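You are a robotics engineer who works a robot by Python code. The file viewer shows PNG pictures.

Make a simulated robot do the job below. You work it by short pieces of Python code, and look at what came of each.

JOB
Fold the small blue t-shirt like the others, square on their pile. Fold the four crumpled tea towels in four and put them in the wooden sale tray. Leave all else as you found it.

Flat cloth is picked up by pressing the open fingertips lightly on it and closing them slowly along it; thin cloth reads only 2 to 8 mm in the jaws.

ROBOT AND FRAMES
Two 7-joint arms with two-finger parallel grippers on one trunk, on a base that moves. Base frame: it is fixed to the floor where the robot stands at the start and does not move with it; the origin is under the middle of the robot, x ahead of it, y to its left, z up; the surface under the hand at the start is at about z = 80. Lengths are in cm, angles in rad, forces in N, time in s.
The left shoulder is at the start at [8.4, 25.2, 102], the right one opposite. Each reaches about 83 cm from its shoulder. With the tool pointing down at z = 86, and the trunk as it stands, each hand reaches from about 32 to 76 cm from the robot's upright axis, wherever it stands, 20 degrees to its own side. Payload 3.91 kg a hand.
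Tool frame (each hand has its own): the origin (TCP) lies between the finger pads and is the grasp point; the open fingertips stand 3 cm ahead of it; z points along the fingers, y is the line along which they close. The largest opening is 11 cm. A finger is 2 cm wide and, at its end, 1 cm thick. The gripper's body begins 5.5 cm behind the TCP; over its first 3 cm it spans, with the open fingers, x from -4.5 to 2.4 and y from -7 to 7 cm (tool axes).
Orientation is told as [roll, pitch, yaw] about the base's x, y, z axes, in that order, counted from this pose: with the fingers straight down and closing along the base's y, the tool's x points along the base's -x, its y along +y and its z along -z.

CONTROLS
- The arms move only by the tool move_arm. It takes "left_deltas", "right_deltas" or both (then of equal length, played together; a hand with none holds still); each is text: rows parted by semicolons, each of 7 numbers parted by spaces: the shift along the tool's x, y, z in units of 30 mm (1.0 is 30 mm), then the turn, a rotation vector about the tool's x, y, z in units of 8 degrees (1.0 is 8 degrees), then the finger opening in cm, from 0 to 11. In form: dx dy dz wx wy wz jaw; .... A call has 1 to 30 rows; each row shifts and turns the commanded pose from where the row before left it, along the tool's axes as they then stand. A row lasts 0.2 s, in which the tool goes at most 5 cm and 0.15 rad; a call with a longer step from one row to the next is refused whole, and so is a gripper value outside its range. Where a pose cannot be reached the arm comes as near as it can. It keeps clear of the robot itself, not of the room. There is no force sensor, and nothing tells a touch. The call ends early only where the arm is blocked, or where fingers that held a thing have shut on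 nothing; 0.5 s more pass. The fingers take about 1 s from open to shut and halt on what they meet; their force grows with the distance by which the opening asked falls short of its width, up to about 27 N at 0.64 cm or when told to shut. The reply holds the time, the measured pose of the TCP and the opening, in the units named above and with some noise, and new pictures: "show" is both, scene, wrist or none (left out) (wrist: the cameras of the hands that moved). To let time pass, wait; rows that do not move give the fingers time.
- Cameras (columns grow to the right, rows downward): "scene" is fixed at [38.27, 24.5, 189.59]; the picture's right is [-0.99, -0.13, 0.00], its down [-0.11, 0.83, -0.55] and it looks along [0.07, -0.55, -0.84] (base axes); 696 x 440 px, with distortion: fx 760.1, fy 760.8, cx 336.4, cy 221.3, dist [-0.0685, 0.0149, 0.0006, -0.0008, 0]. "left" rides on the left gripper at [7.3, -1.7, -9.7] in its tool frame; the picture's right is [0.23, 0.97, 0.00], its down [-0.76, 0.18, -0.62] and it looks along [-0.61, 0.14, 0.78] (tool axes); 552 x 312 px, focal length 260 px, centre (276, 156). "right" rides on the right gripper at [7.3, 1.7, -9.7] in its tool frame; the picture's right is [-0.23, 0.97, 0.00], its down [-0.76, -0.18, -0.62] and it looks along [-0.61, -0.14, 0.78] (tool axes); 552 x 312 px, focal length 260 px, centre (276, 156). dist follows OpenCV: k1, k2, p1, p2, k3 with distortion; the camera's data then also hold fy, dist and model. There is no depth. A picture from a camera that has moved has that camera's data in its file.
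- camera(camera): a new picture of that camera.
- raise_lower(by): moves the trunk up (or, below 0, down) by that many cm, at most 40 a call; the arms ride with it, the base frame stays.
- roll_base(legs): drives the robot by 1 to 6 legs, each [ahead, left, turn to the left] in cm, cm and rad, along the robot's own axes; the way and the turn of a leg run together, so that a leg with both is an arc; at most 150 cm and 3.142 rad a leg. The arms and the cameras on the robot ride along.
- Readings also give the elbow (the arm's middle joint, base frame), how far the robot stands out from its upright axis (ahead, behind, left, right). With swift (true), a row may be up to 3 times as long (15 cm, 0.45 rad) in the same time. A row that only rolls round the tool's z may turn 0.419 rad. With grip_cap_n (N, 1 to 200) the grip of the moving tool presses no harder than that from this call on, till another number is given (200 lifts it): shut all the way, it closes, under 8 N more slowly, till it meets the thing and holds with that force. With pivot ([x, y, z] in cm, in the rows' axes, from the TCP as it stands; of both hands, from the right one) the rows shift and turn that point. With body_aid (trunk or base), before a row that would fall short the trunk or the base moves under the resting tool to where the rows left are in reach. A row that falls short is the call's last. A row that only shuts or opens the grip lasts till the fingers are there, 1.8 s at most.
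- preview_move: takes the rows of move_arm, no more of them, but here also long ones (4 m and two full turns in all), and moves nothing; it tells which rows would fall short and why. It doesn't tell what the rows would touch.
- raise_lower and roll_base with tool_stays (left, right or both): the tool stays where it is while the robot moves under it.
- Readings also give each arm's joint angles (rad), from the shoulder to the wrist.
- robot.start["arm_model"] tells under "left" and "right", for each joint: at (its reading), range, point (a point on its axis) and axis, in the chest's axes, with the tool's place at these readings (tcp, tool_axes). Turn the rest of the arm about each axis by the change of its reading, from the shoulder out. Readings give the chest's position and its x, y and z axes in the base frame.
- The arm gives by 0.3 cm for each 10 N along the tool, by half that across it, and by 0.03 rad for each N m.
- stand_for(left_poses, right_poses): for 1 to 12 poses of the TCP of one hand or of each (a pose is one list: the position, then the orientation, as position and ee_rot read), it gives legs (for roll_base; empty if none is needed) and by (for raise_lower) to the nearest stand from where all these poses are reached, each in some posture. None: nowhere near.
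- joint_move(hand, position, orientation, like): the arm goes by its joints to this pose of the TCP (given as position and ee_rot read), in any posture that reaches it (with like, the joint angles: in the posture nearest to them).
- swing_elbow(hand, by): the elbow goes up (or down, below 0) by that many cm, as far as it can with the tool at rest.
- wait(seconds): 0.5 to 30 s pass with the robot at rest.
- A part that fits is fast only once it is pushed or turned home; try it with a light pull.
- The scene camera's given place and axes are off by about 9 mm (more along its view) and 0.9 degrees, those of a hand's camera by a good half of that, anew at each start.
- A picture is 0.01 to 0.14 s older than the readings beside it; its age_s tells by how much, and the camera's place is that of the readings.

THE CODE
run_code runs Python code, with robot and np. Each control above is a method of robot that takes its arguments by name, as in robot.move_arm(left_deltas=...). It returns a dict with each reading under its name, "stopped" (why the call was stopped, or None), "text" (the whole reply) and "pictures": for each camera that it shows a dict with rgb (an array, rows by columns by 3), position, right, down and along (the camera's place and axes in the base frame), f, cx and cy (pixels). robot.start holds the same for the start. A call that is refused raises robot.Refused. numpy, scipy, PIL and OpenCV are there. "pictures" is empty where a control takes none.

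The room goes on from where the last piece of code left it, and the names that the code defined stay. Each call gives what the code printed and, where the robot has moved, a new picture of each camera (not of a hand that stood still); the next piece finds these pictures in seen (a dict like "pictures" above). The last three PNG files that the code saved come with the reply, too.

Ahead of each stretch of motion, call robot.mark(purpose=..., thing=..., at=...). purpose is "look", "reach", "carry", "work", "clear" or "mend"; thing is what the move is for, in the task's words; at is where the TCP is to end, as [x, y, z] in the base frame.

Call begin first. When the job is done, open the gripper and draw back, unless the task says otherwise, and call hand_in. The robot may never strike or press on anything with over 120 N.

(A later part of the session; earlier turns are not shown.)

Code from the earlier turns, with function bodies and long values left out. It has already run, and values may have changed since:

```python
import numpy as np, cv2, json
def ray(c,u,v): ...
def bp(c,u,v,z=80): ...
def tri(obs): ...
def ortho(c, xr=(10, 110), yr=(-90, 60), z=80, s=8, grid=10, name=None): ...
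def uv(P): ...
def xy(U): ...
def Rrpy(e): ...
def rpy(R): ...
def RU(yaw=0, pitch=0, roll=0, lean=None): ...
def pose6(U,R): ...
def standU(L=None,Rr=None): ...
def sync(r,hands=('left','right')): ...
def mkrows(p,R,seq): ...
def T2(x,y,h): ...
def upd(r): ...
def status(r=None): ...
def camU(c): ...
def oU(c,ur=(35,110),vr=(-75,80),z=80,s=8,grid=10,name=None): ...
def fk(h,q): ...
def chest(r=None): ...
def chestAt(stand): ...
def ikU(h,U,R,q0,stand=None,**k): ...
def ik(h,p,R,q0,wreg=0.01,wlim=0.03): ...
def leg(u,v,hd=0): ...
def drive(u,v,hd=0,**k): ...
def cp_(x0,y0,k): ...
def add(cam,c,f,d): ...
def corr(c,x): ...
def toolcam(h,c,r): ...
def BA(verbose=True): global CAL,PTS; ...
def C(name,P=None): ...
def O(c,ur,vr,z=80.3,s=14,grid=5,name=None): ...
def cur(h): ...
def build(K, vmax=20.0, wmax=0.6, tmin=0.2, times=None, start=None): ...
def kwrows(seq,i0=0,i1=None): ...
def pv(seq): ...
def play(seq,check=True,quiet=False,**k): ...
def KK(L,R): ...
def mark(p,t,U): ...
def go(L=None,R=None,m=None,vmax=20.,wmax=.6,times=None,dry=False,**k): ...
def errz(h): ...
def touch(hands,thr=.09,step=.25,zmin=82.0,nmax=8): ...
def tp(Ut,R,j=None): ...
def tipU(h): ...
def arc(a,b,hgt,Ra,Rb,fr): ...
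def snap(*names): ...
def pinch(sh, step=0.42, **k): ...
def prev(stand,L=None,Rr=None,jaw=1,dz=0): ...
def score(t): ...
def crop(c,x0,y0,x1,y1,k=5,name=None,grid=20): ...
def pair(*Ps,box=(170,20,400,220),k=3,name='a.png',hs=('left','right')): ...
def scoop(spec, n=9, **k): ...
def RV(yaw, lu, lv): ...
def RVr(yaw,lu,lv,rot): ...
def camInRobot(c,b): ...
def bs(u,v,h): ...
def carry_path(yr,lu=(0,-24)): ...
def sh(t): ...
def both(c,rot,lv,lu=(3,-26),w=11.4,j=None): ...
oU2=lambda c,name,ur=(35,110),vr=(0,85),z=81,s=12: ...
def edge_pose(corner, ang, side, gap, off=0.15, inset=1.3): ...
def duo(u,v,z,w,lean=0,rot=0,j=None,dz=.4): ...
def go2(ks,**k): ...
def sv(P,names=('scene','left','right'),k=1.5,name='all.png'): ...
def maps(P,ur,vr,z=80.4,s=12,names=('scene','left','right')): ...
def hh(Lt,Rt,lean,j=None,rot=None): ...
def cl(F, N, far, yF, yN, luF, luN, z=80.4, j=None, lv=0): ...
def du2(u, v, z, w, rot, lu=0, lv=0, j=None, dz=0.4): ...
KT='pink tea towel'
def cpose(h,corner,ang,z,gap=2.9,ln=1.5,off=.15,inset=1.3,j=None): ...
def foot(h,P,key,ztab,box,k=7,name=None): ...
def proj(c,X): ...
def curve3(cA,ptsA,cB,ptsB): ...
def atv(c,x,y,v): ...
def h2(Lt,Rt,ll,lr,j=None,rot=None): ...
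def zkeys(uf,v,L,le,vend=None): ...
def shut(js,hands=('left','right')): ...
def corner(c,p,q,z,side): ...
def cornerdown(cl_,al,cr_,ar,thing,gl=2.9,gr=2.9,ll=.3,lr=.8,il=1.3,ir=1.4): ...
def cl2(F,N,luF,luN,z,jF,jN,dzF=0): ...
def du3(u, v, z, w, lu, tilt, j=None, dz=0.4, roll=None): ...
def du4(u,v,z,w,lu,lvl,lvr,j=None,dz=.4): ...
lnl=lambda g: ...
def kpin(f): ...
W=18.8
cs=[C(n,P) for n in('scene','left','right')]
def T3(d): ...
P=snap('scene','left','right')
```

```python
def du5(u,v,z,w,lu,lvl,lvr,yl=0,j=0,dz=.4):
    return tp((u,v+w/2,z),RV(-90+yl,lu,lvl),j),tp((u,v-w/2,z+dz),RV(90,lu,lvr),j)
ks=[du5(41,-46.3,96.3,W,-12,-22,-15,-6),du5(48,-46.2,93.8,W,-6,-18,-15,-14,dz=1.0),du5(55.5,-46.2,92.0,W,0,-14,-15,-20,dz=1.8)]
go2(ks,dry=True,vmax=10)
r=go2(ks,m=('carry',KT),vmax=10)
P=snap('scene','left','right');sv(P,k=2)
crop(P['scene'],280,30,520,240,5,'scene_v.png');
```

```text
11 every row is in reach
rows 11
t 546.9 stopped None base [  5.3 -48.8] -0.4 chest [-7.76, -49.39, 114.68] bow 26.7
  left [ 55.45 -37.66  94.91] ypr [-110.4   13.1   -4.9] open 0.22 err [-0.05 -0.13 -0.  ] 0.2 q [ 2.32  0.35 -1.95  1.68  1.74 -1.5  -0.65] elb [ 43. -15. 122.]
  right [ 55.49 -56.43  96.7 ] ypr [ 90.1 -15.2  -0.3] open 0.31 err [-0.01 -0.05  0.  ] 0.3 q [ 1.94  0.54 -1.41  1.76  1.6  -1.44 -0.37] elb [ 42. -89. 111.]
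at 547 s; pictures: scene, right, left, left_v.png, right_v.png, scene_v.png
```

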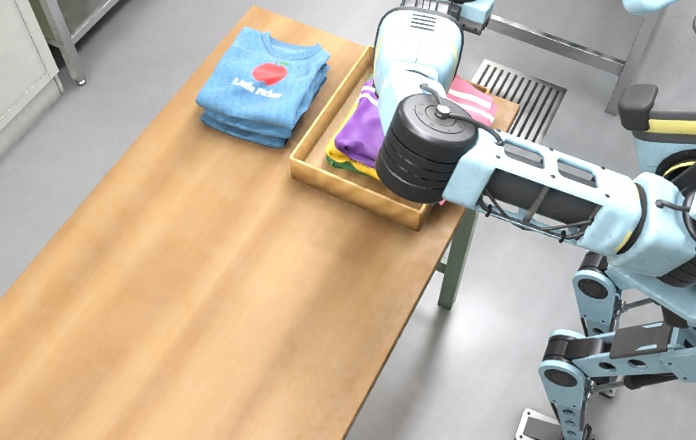

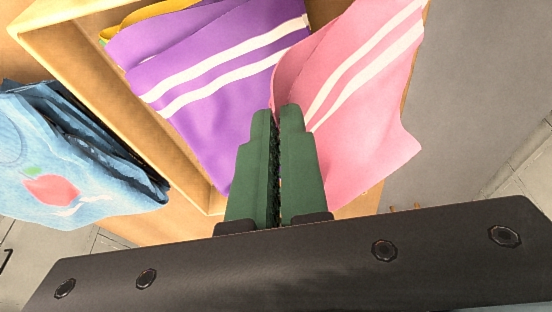

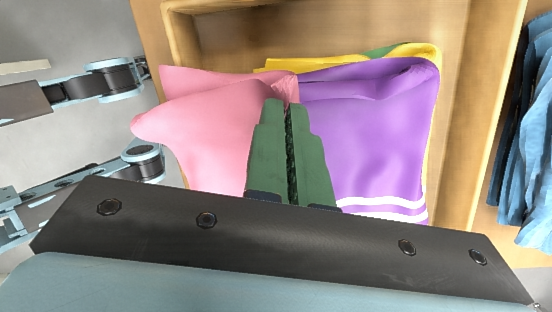

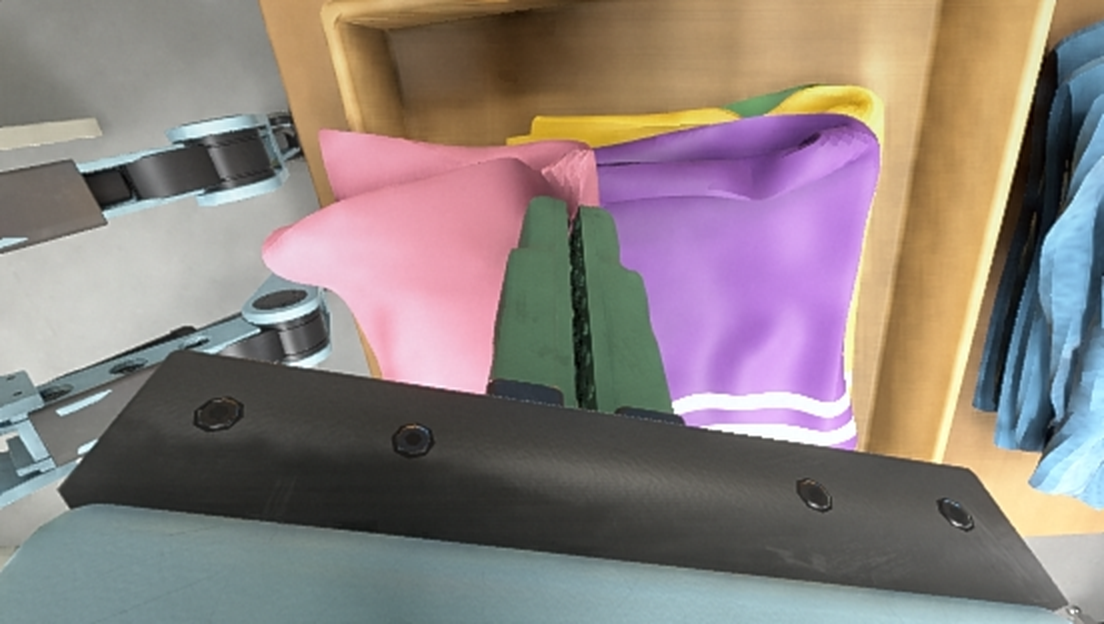

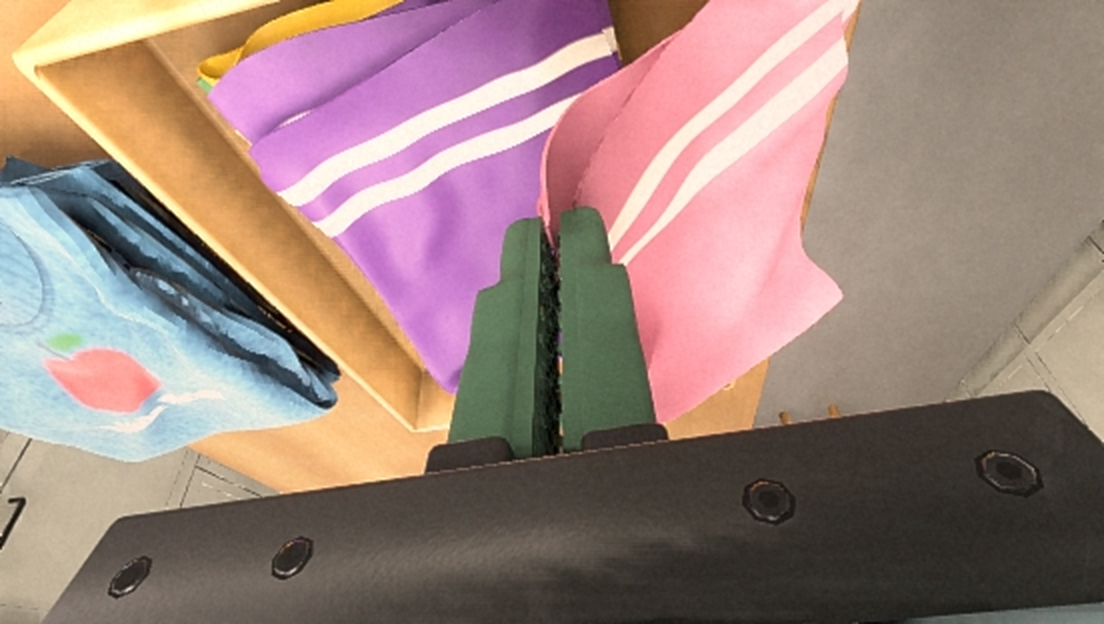

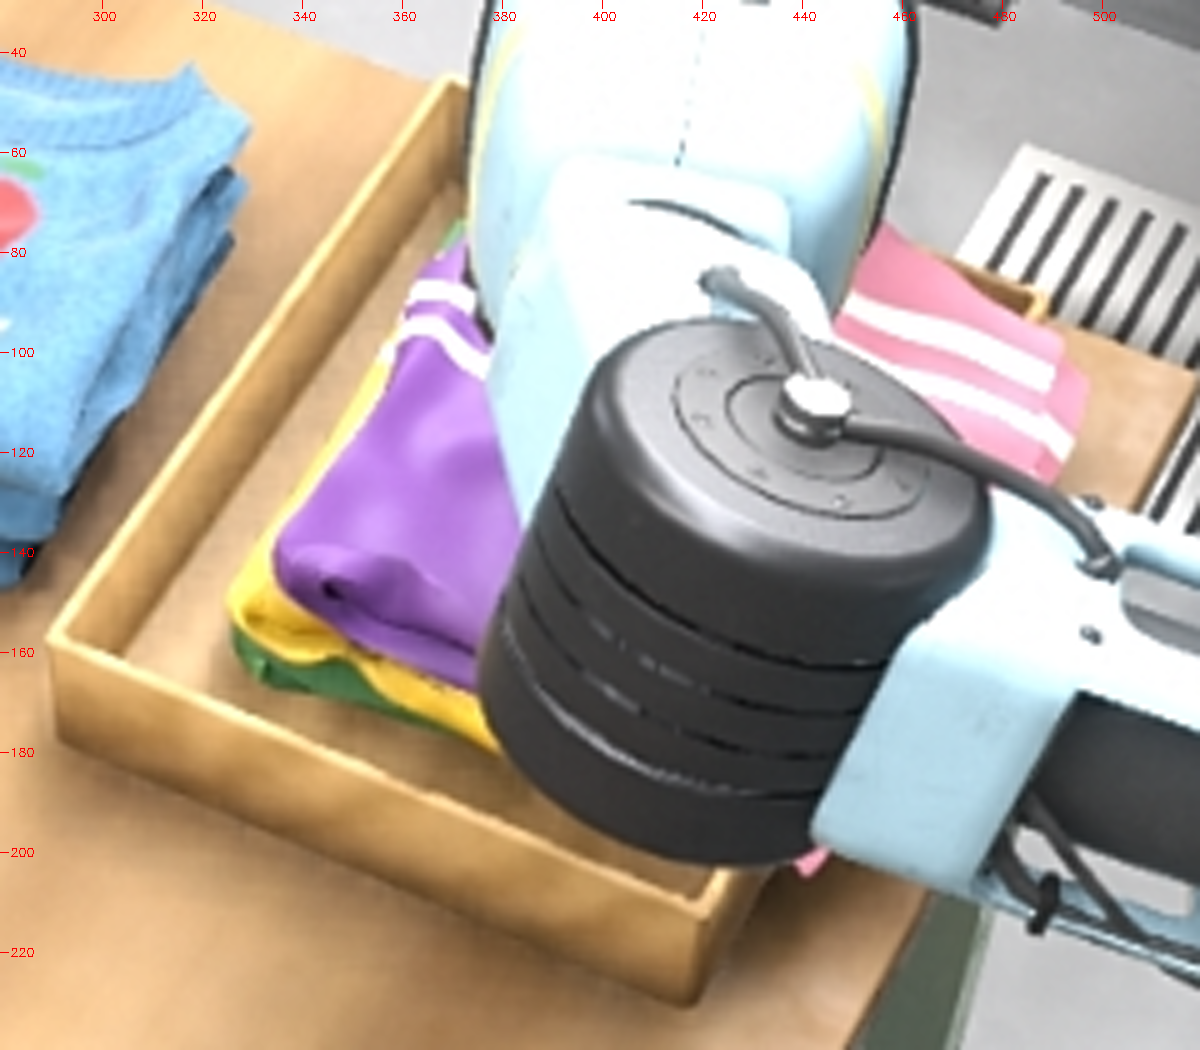

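```python
cs=[C(n,P) for n in('scene','left','right')]
print('flap tip',tri([(cs[1],132,124),(cs[2],421,148)]))
print('root',tri([(cs[1],172,150),(cs[2],402,124)]))
print('lower corner',tri([(cs[0],441,204),(cs[1],160,65)]))
for z in(85,86,87): print(z,bp(cs[1],160,65,z),bp(cs[0],497,106,z),bp(cs[0],491,99,z))
crop(P['left'],120,40,330,200,5,'f_left.png');crop(P['right'],300,40,440,220,5,'f_right.png');
```

```text
flap tip (array([ 41.77098945, -38.23071561,  85.13942277]), [0.3581549167259266, 0.35815491672591154])
root (array([ 43.96771478, -41.54794635,  83.80616196]), [0.3221880441559296, 0.32218804415593033])
lower corner (array([ 45.60615172, -33.867901  ,  84.29237452]), [0.21003226802946848, 0.21003226802946476])
85 [ 46.10639379 -33.68969784  85.        ] [ 44.85392153 -58.07191155  85.        ] [ 46.4393878  -59.15083737  85.        ]
86 [ 46.57104516 -33.64201931  86.        ] [ 44.68486634 -57.16265568  86.        ] [ 46.2551187  -58.23122828  86.        ]
87 [ 47.03569652 -33.59434078  87.        ] [ 44.51581115 -56.25339981  87.        ] [ 46.0708496  -57.31161919  87.        ]
at 547 s; pictures: f_left.png, f_right.png
```

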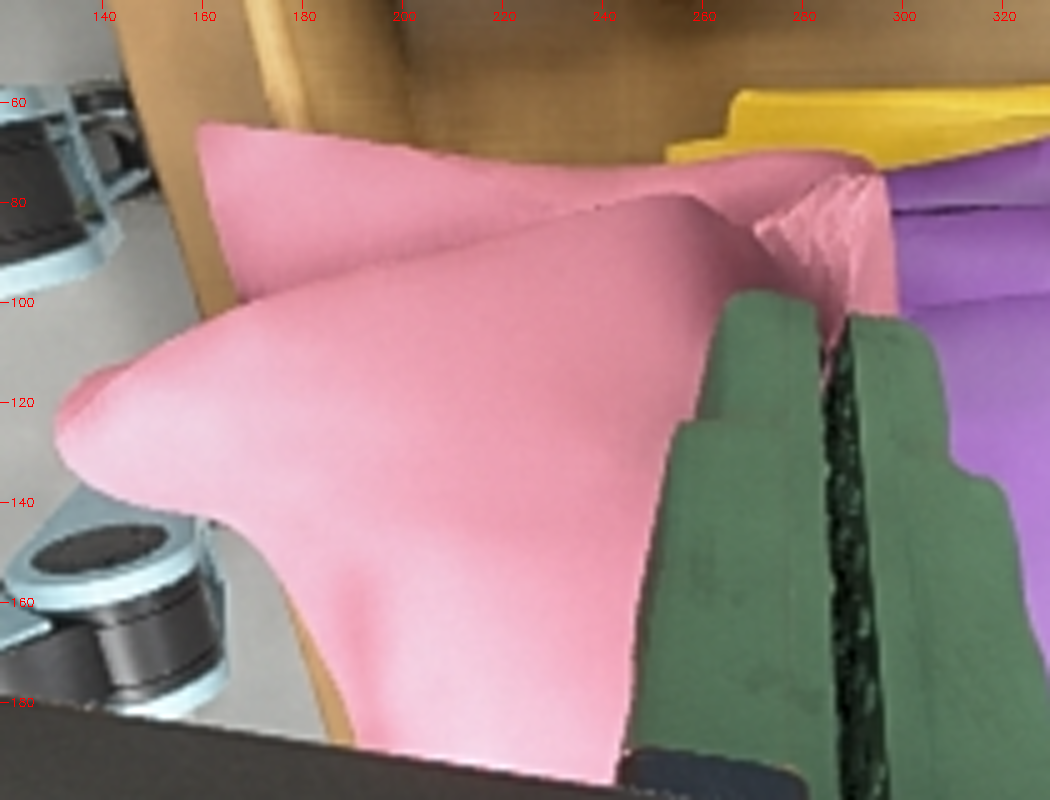

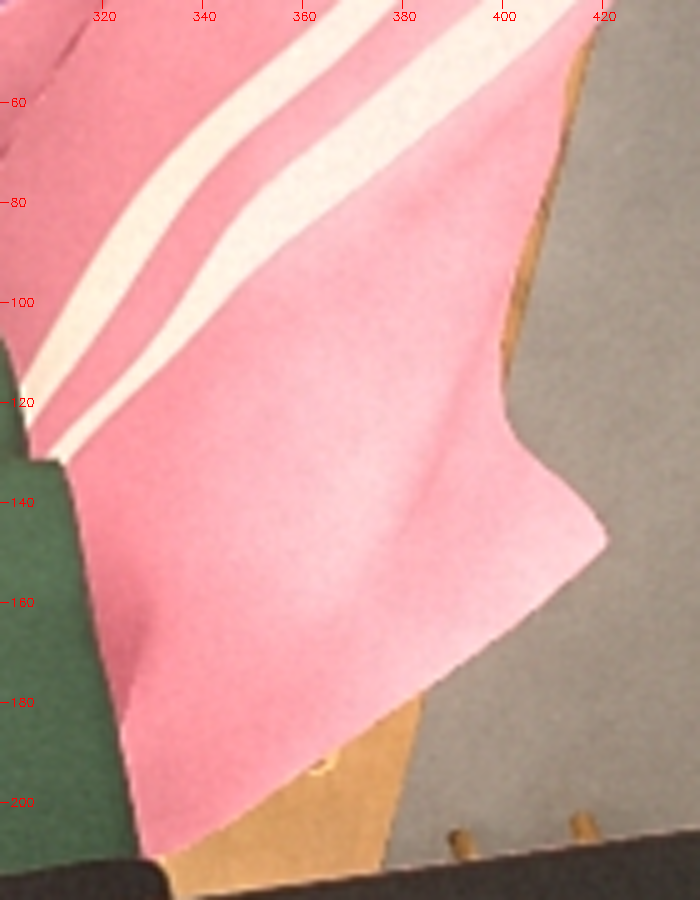

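```python
ks=[du5(62,-46.3,89.3,W,6,-10,-14,-22,dz=1.2),du5(66.8,-46.4,86.3,W,9,-8,-13,-22,dz=-.3)]
go2(ks,dry=True,vmax=8)
r=go2(ks,m=('carry',KT),vmax=8)
P=snap('scene','left','right');sv(P,k=2)
crop(P['scene'],280,30,520,240,5,'scene_v.png');
```

```text
9 every row is in reach
rows 9
t 549.8 stopped None base [  5.3 -48.8] -0.4 chest [-7.82, -49.35, 114.83] bow 26.5
  left [ 67.27 -37.53  89.22] ypr [-113.2    3.9  -11.3] open 0.22 err [ 0.01 -0.12 -0.01] 0.2 q [ 2.07  0.13 -1.91  0.86  1.81 -1.55 -1.25] elb [ 46. -23. 114.]
  right [ 67.23 -56.53  88.86] ypr [ 87.9 -12.9   9.3] open 0.31 err [-0.02 -0.06 -0.03] 0.1 q [ 1.87  0.2  -1.46  0.9   1.67 -1.51 -0.88] elb [ 45. -78. 109.]
at 550 s; pictures: scene, right, left, left_v.png, right_v.png, scene_v.png
```

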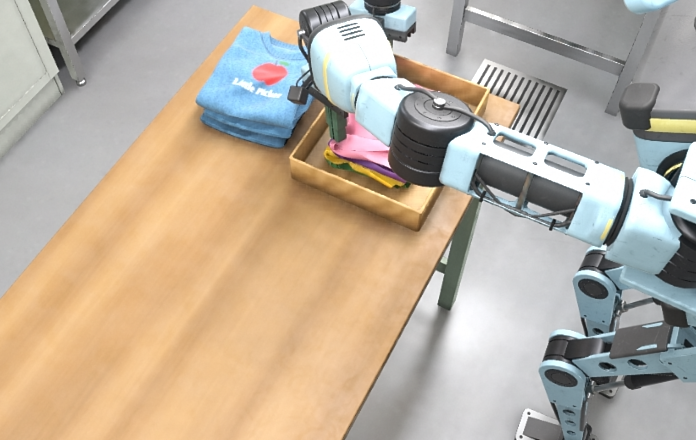

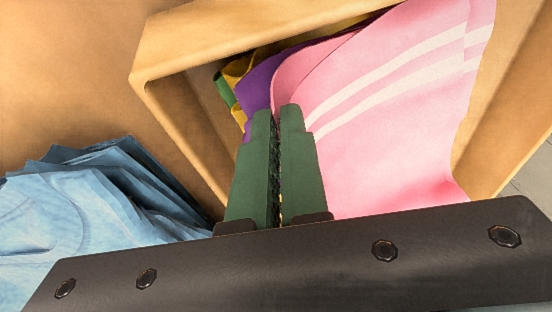

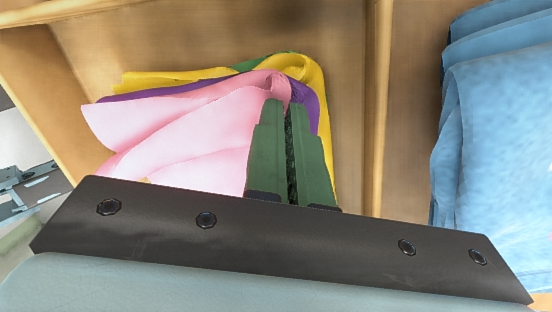

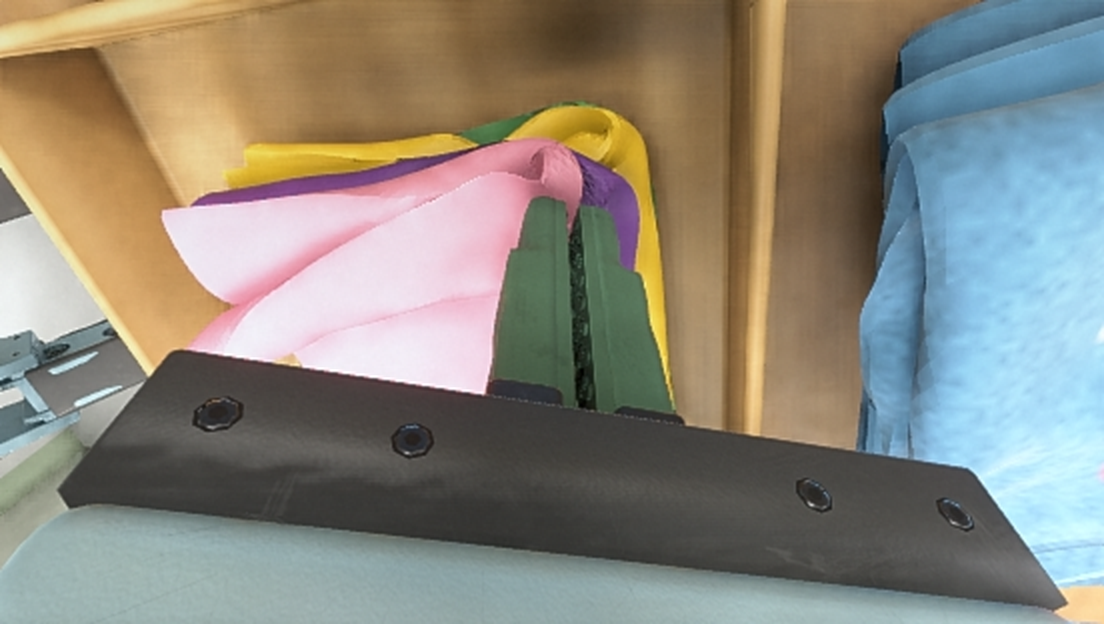

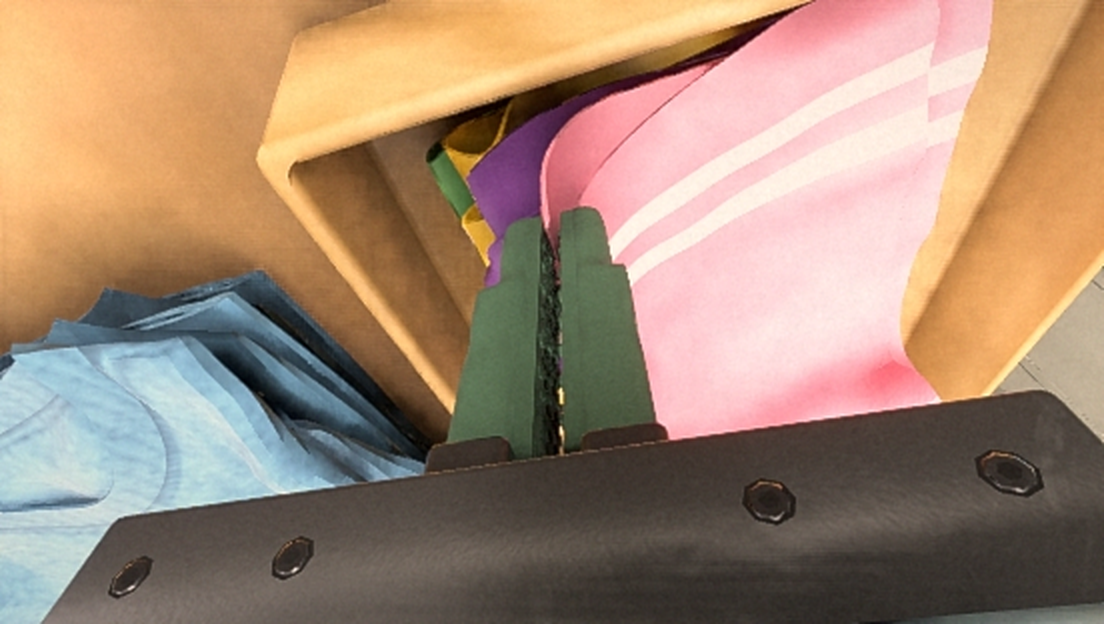

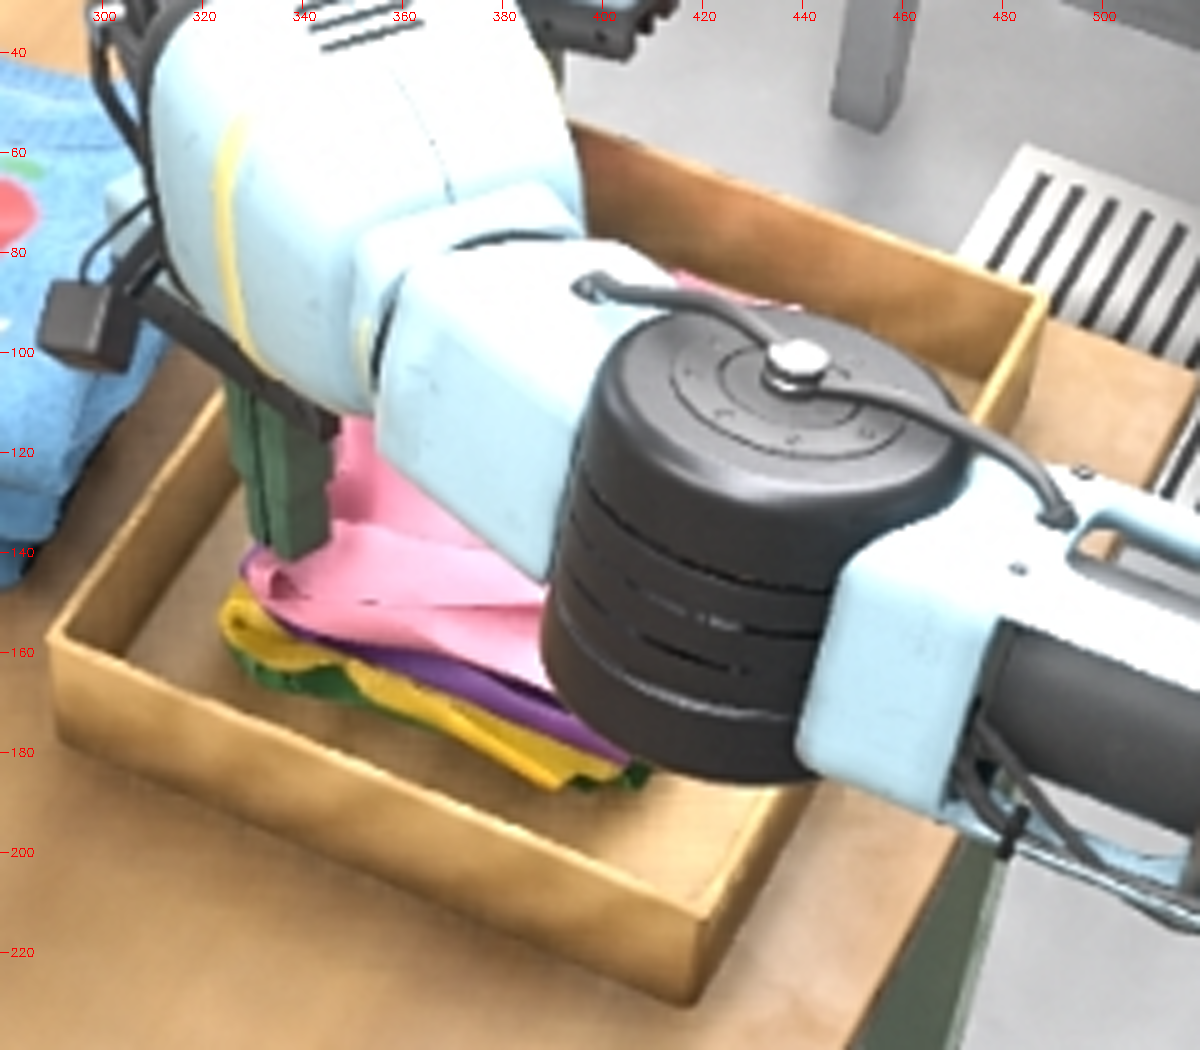

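```python
cs=[C(n,P) for n in('scene','left','right')]
for z in(84,85,86,87,88,89): print(z,'Lroot',bp(cs[1],149,179,z).round(1),'Lnotch',bp(cs[1],117,152,z).round(1),'Ltip',bp(cs[1],97,172,z).round(1),'Lcorner',bp(cs[1],81,105,z).round(1),'Rroot',bp(cs[2],452,175,z).round(1),'Redge',bp(cs[2],470,200,z).round(1))
crop(P['left'],70,50,330,200,4,'f_left.png');O(cs[1],(46,74),(-48,-28),85.5,35,1,'o_left.png')
```

```text
84 Lroot [ 53.7 -43.   84. ] Lnotch [ 51.9 -40.1  84. ] Ltip [ 48.7 -42.   84. ] Lcorner [ 51.  -35.8  84. ] Rroot [ 51.1 -39.6  84. ] Redge [ 46.2 -31.2  84. ]
85 Lroot [ 54.7 -42.3  85. ] Lnotch [ 53.1 -39.6  85. ] Ltip [ 50.  -41.4  85. ] Lcorner [ 52.2 -35.6  85. ] Rroot [ 52.4 -41.7  85. ] Redge [ 47.9 -34.   85. ]
86 Lroot [ 55.7 -41.5  86. ] Lnotch [ 54.2 -39.   86. ] Ltip [ 51.3 -40.7  86. ] Lcorner [ 53.4 -35.3  86. ] Rroot [ 53.7 -43.9  86. ] Redge [ 49.6 -36.9  86. ]
87 Lroot [ 56.8 -40.8  87. ] Lnotch [ 55.3 -38.5  87. ] Ltip [ 52.6 -40.1  87. ] Lcorner [ 54.6 -35.   87. ] Rroot [ 55. -46.  87.] Redge [ 51.3 -39.7  87. ]
88 Lroot [ 57.8 -40.1  88. ] Lnotch [ 56.4 -37.9  88. ] Ltip [ 54.  -39.4  88. ] Lcorner [ 55.7 -34.7  88. ] Rroot [ 56.3 -48.1  88. ] Redge [ 53.  -42.5  88. ]
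89 Lroot [ 58.8 -39.4  89. ] Lnotch [ 57.5 -37.4  89. ] Ltip [ 55.3 -38.7  89. ] Lcorner [ 56.9 -34.5  89. ] Rroot [ 57.6 -50.2  89. ] Redge [ 54.7 -45.3  89. ]
at 550 s; pictures: f_left.png, o_left.png
```

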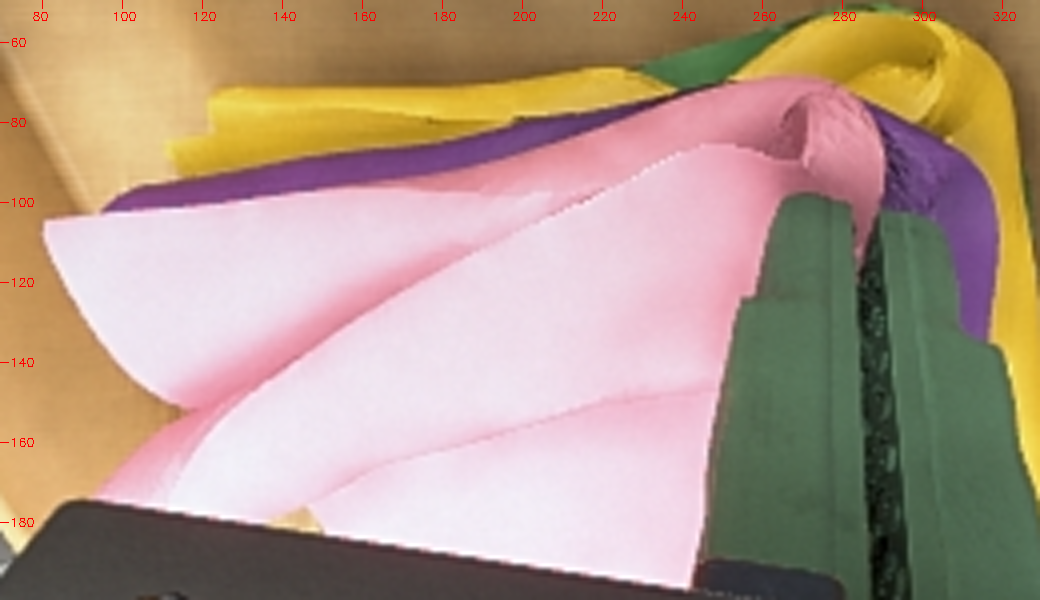

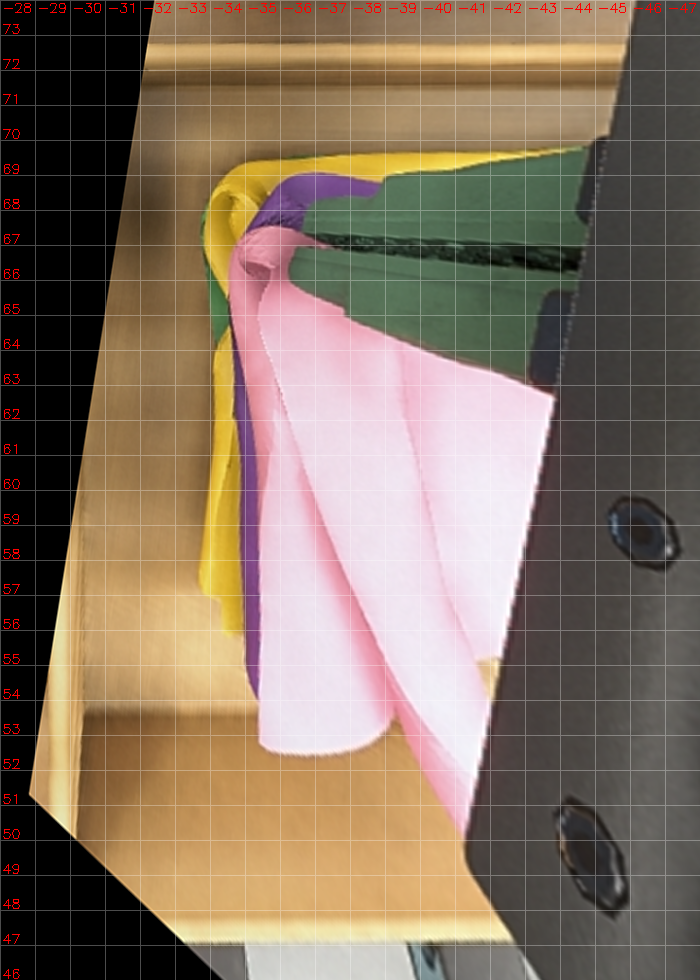

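```python
ks=[du5(67.3,-46.4,86.1,W,9,-8,-13,-20,1.3,dz=-.5),du5(68.1,-46.4,86.1,W,9,-8,-13,-18,2.6,dz=-.4),du5(68.0,-46.4,91,W,6,-8,-10,-14,3.0,dz=0),du5(57,-46.8,99.5,W+3,-3,-5,-5,0,3.0,dz=0)]
go2(ks,dry=True,times=[.4,.6,.6,1.2])
r=go2(ks,m=('clear',KT),times=[.4,.6,.6,1.2])
P=snap('scene','left','right');sv(P,k=2)
crop(P['scene'],280,30,520,240,5,'scene_v.png');
```

```text
14 every row is in reach
rows 14
t 553.3 stopped None base [  5.3 -48.8] -0.4 chest [-7.82, -49.37, 114.95] bow 26.5
  left [ 56.78 -36.28 102.5 ] ypr [-89.8   5.    3.1] open 2.91 err [-0.06 -0.12  0.02] 0.1 q [ 2.43  0.48 -1.87  1.72  1.82 -1.48 -0.4 ] elb [ 41. -11. 125.]
  right [ 56.85 -58.07 102.47] ypr [90.4 -5.1 -3. ] open 3.02 err [ 0.   -0.11 -0.01] 0.2 q [ 2.09  0.48 -1.43  1.69  1.62 -1.63 -0.36] elb [ 42. -87. 116.]
at 553 s; pictures: scene, right, left, left_v.png, right_v.png, scene_v.png
```

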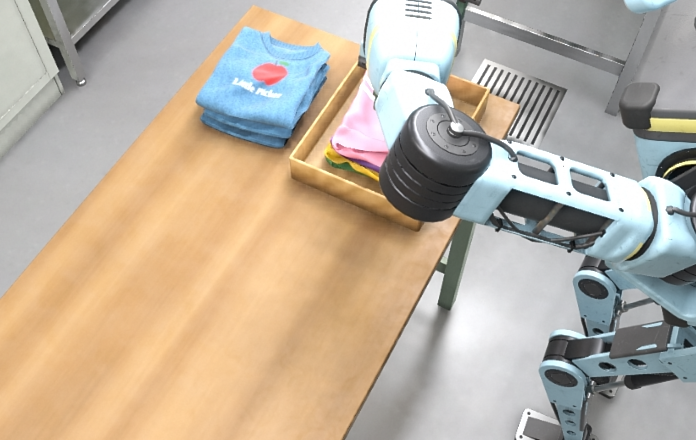

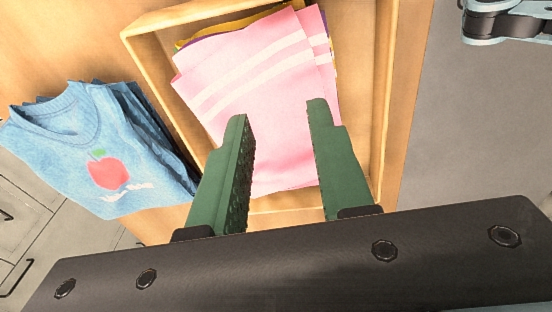

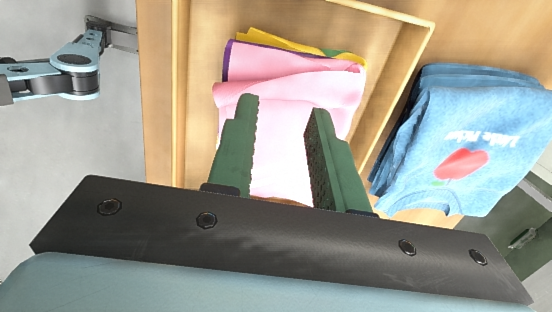

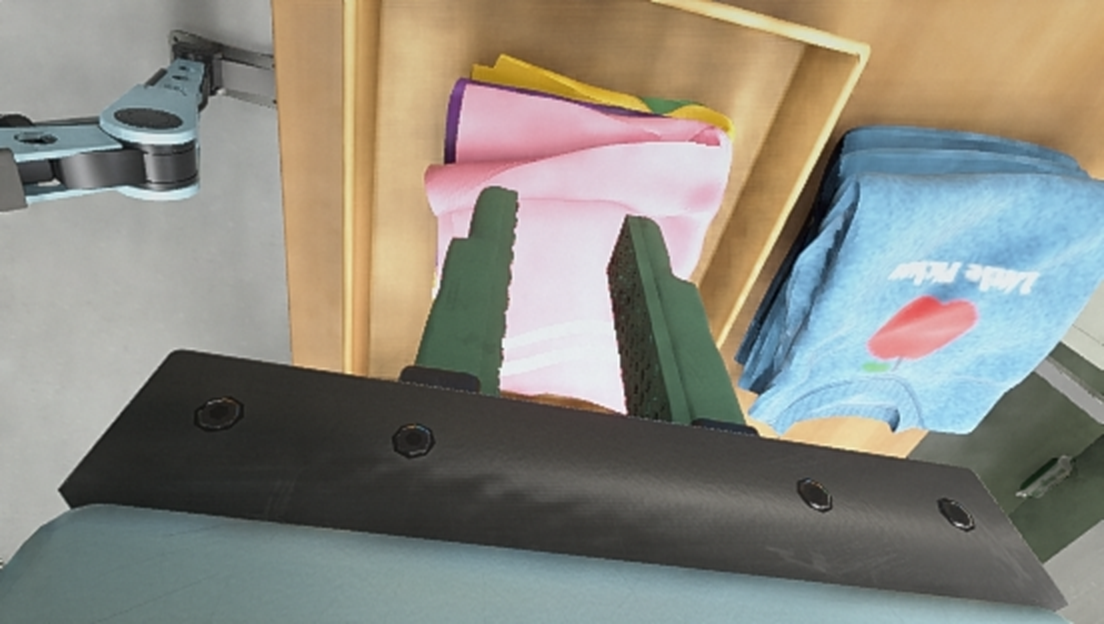

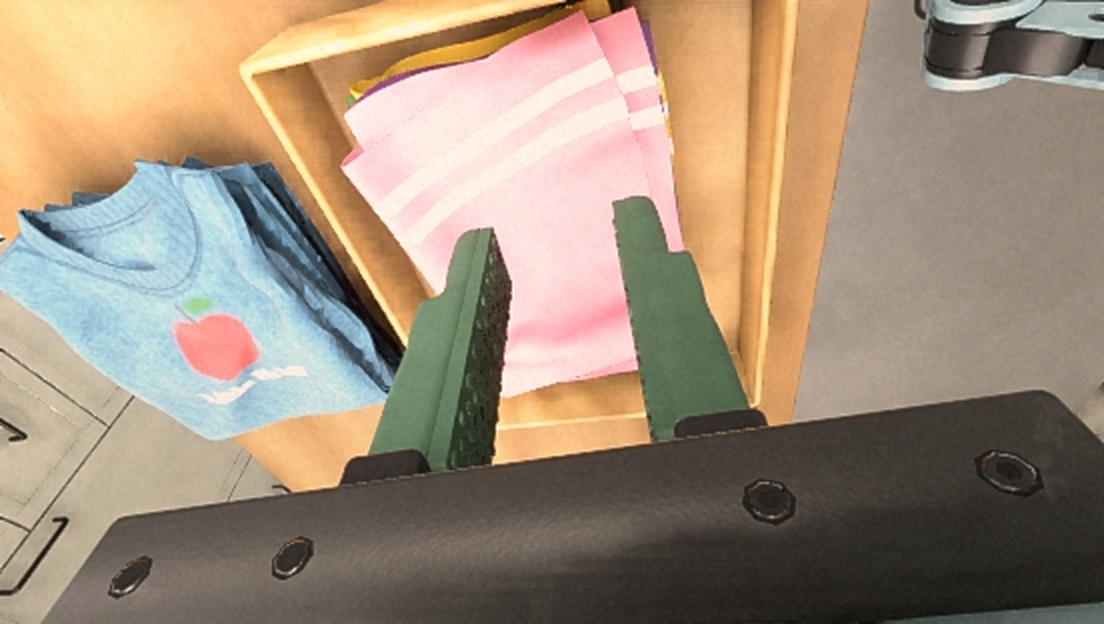

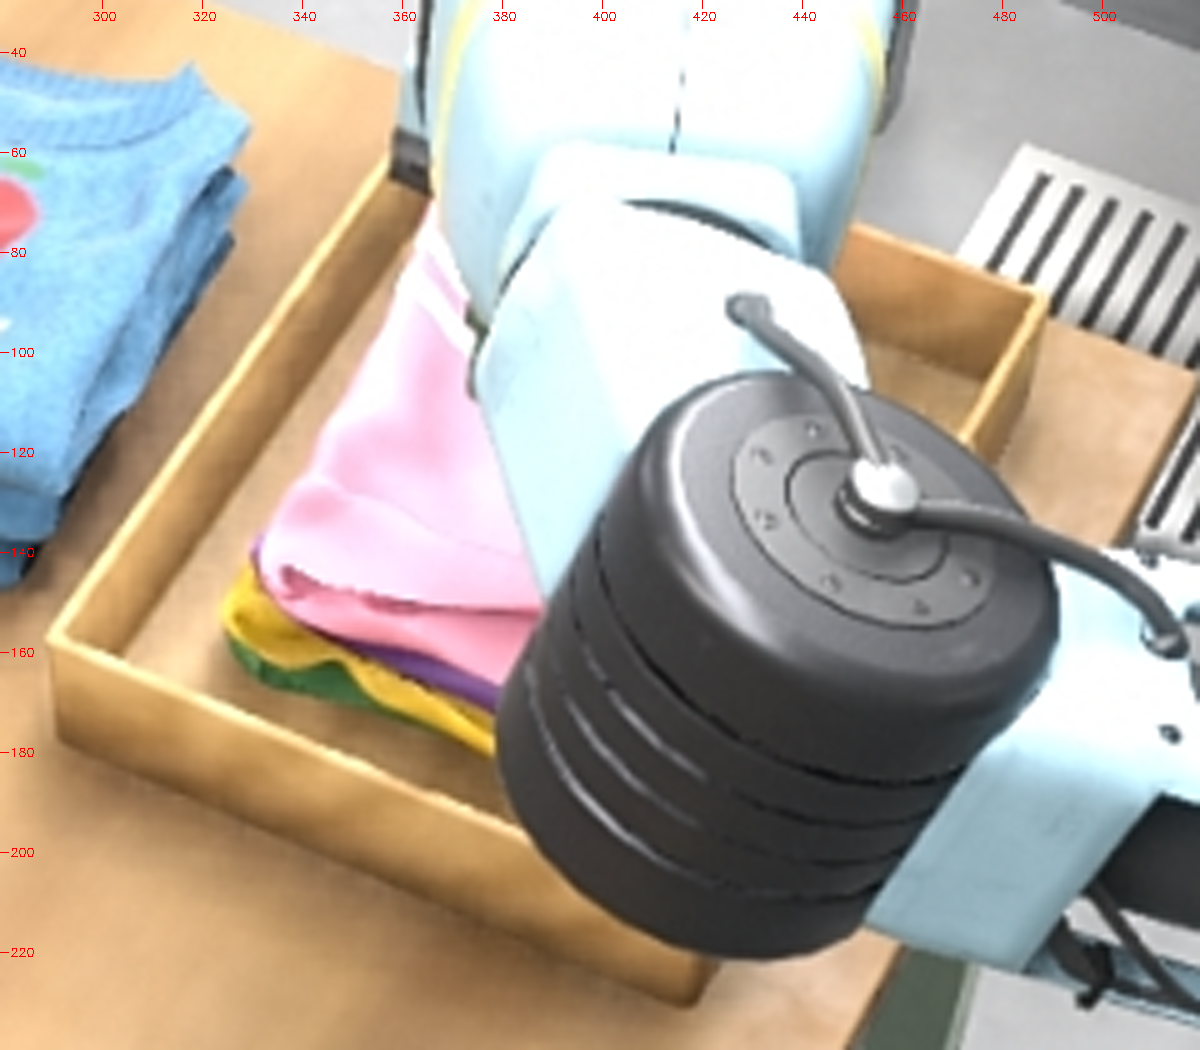

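```python
cs=[C(n,P) for n in('scene','left','right')]
O(cs[1],(46,74),(-62,-28),85.2,30,2,'o_left.png');O(cs[2],(46,74),(-62,-28),84.3,30,2,'o_right.png')
crop(P['left'],195,20,380,130,6,'f_left.png');
print(tri([(cs[1],213,90),(cs[2],319,182)]))
for z in(85,86,87,88): print(z,bp(cs[1],213,90,z).round(1),bp(cs[2],316,185,z).round(1),bp(cs[1],231,41,z).round(1))
```

```text
(array([ 54.00554964, -39.52263472,  88.85138864]), [1.8274138689691046, 1.8274138689691062])
85 [ 51.8 -40.9  85. ] [ 56.5 -34.6  85. ] [ 53.1 -35.5  85. ]
86 [ 51.9 -40.5  86. ] [ 56.5 -35.8  86. ] [ 53.2 -35.3  86. ]
87 [ 52.  -40.1  87. ] [ 56.4 -37.   87. ] [ 53.2 -35.1  87. ]
88 [ 52.1 -39.7  88. ] [ 56.3 -38.2  88. ] [ 53.2 -34.9  88. ]
at 553 s; pictures: o_left.png, o_right.png, f_left.png
```

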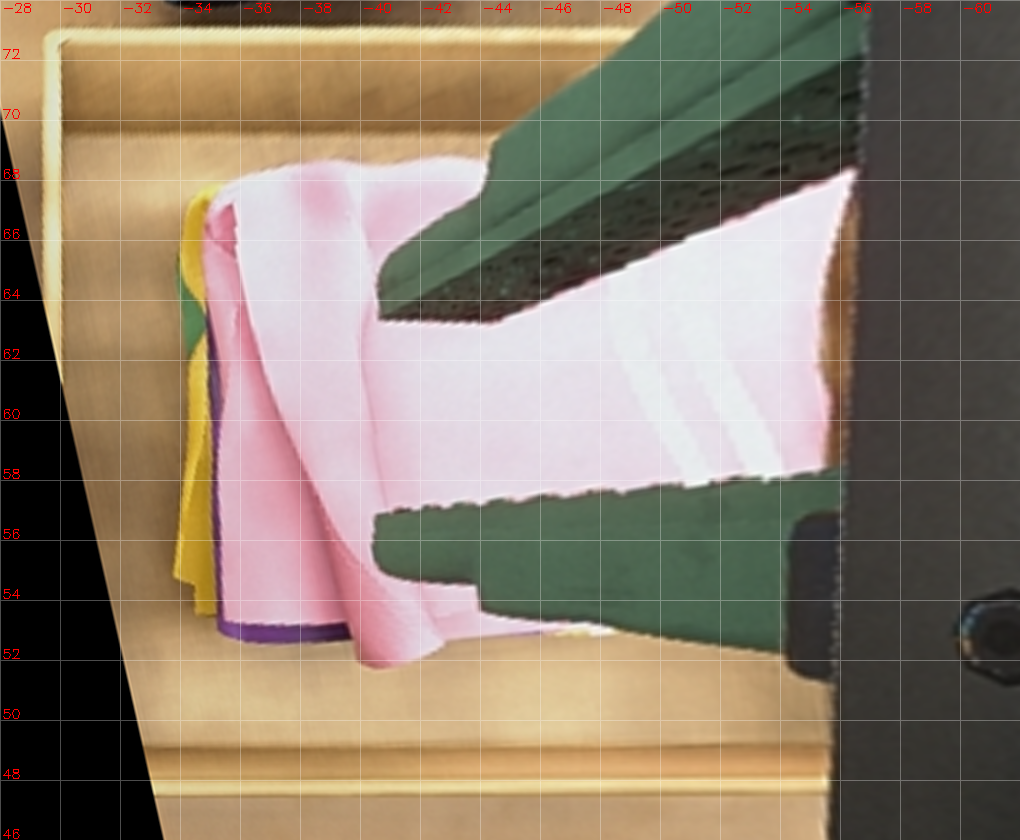

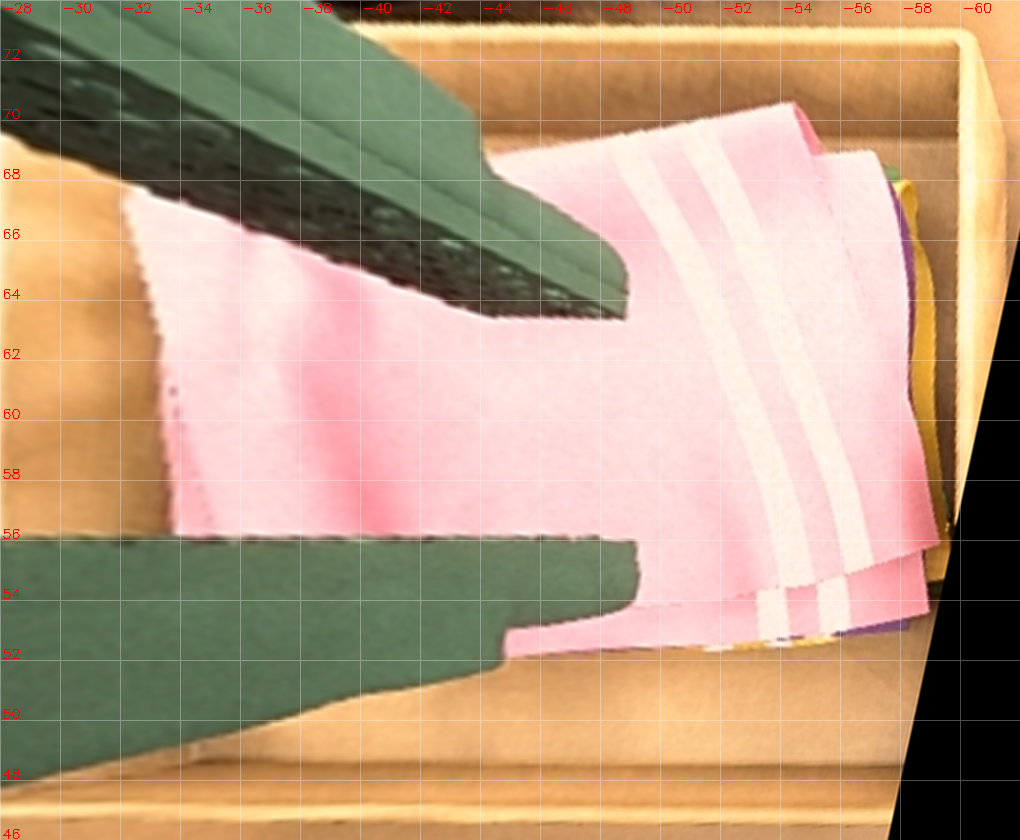

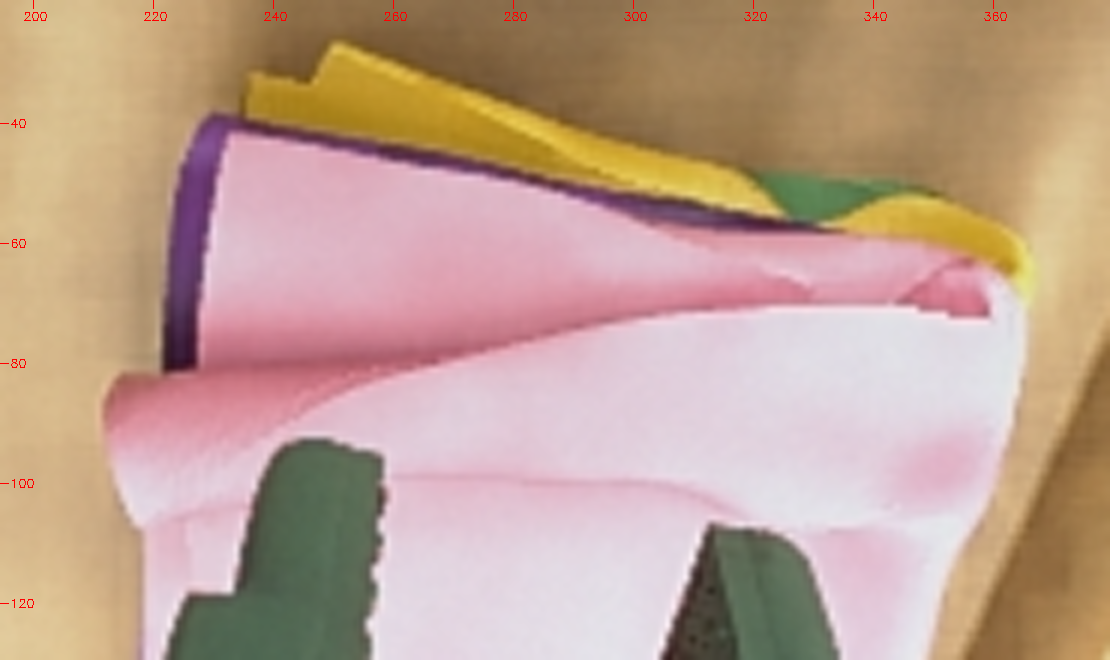

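```python
Lk=tp((55.6,-43.8,90.5),RV(-90,-3,15),2.4);Rk=tp((57,-52.5,87.5),RV(90,-3,-24),0.0)
Lk0=tp((56,-41,95),RV(-90,-3,10),2.4);Rk0=tp((57,-54.5,93),RV(90,-3,-18),1.0)
go([Lk0,Lk],[Rk0,Rk],dry=True,vmax=12)
r=go([Lk0,Lk],[Rk0,Rk],m=('reach',KT),vmax=12)
P1=P
P=snap('scene','left','right');sv(P,k=2)
crop(P['scene'],280,30,520,240,5,'scene_v.png');
```

```text
6 every row is in reach
rows 6
t 555.0 stopped None base [  5.3 -48.8] -0.4 chest [-7.82, -49.38, 114.73] bow 26.6
  left [ 55.44 -43.14  93.44] ypr [-90.7 -14.7   3.1] open 2.3 err [-0.01 -0.12  0.05] 0.3 q [ 2.23  0.49 -1.88  1.79  1.73 -1.07 -0.33] elb [ 43. -11. 119.]
  right [ 56.83 -53.72  90.25] ypr [ 91.4 -23.9  -3.4] open 0.0 err [-0.03 -0.    0.01] 0.1 q [ 1.8   0.53 -1.45  1.72  1.49 -1.2  -0.44] elb [ 41. -89. 107.]
at 555 s; pictures: scene, right, left, left_v.png, right_v.png, scene_v.png
```

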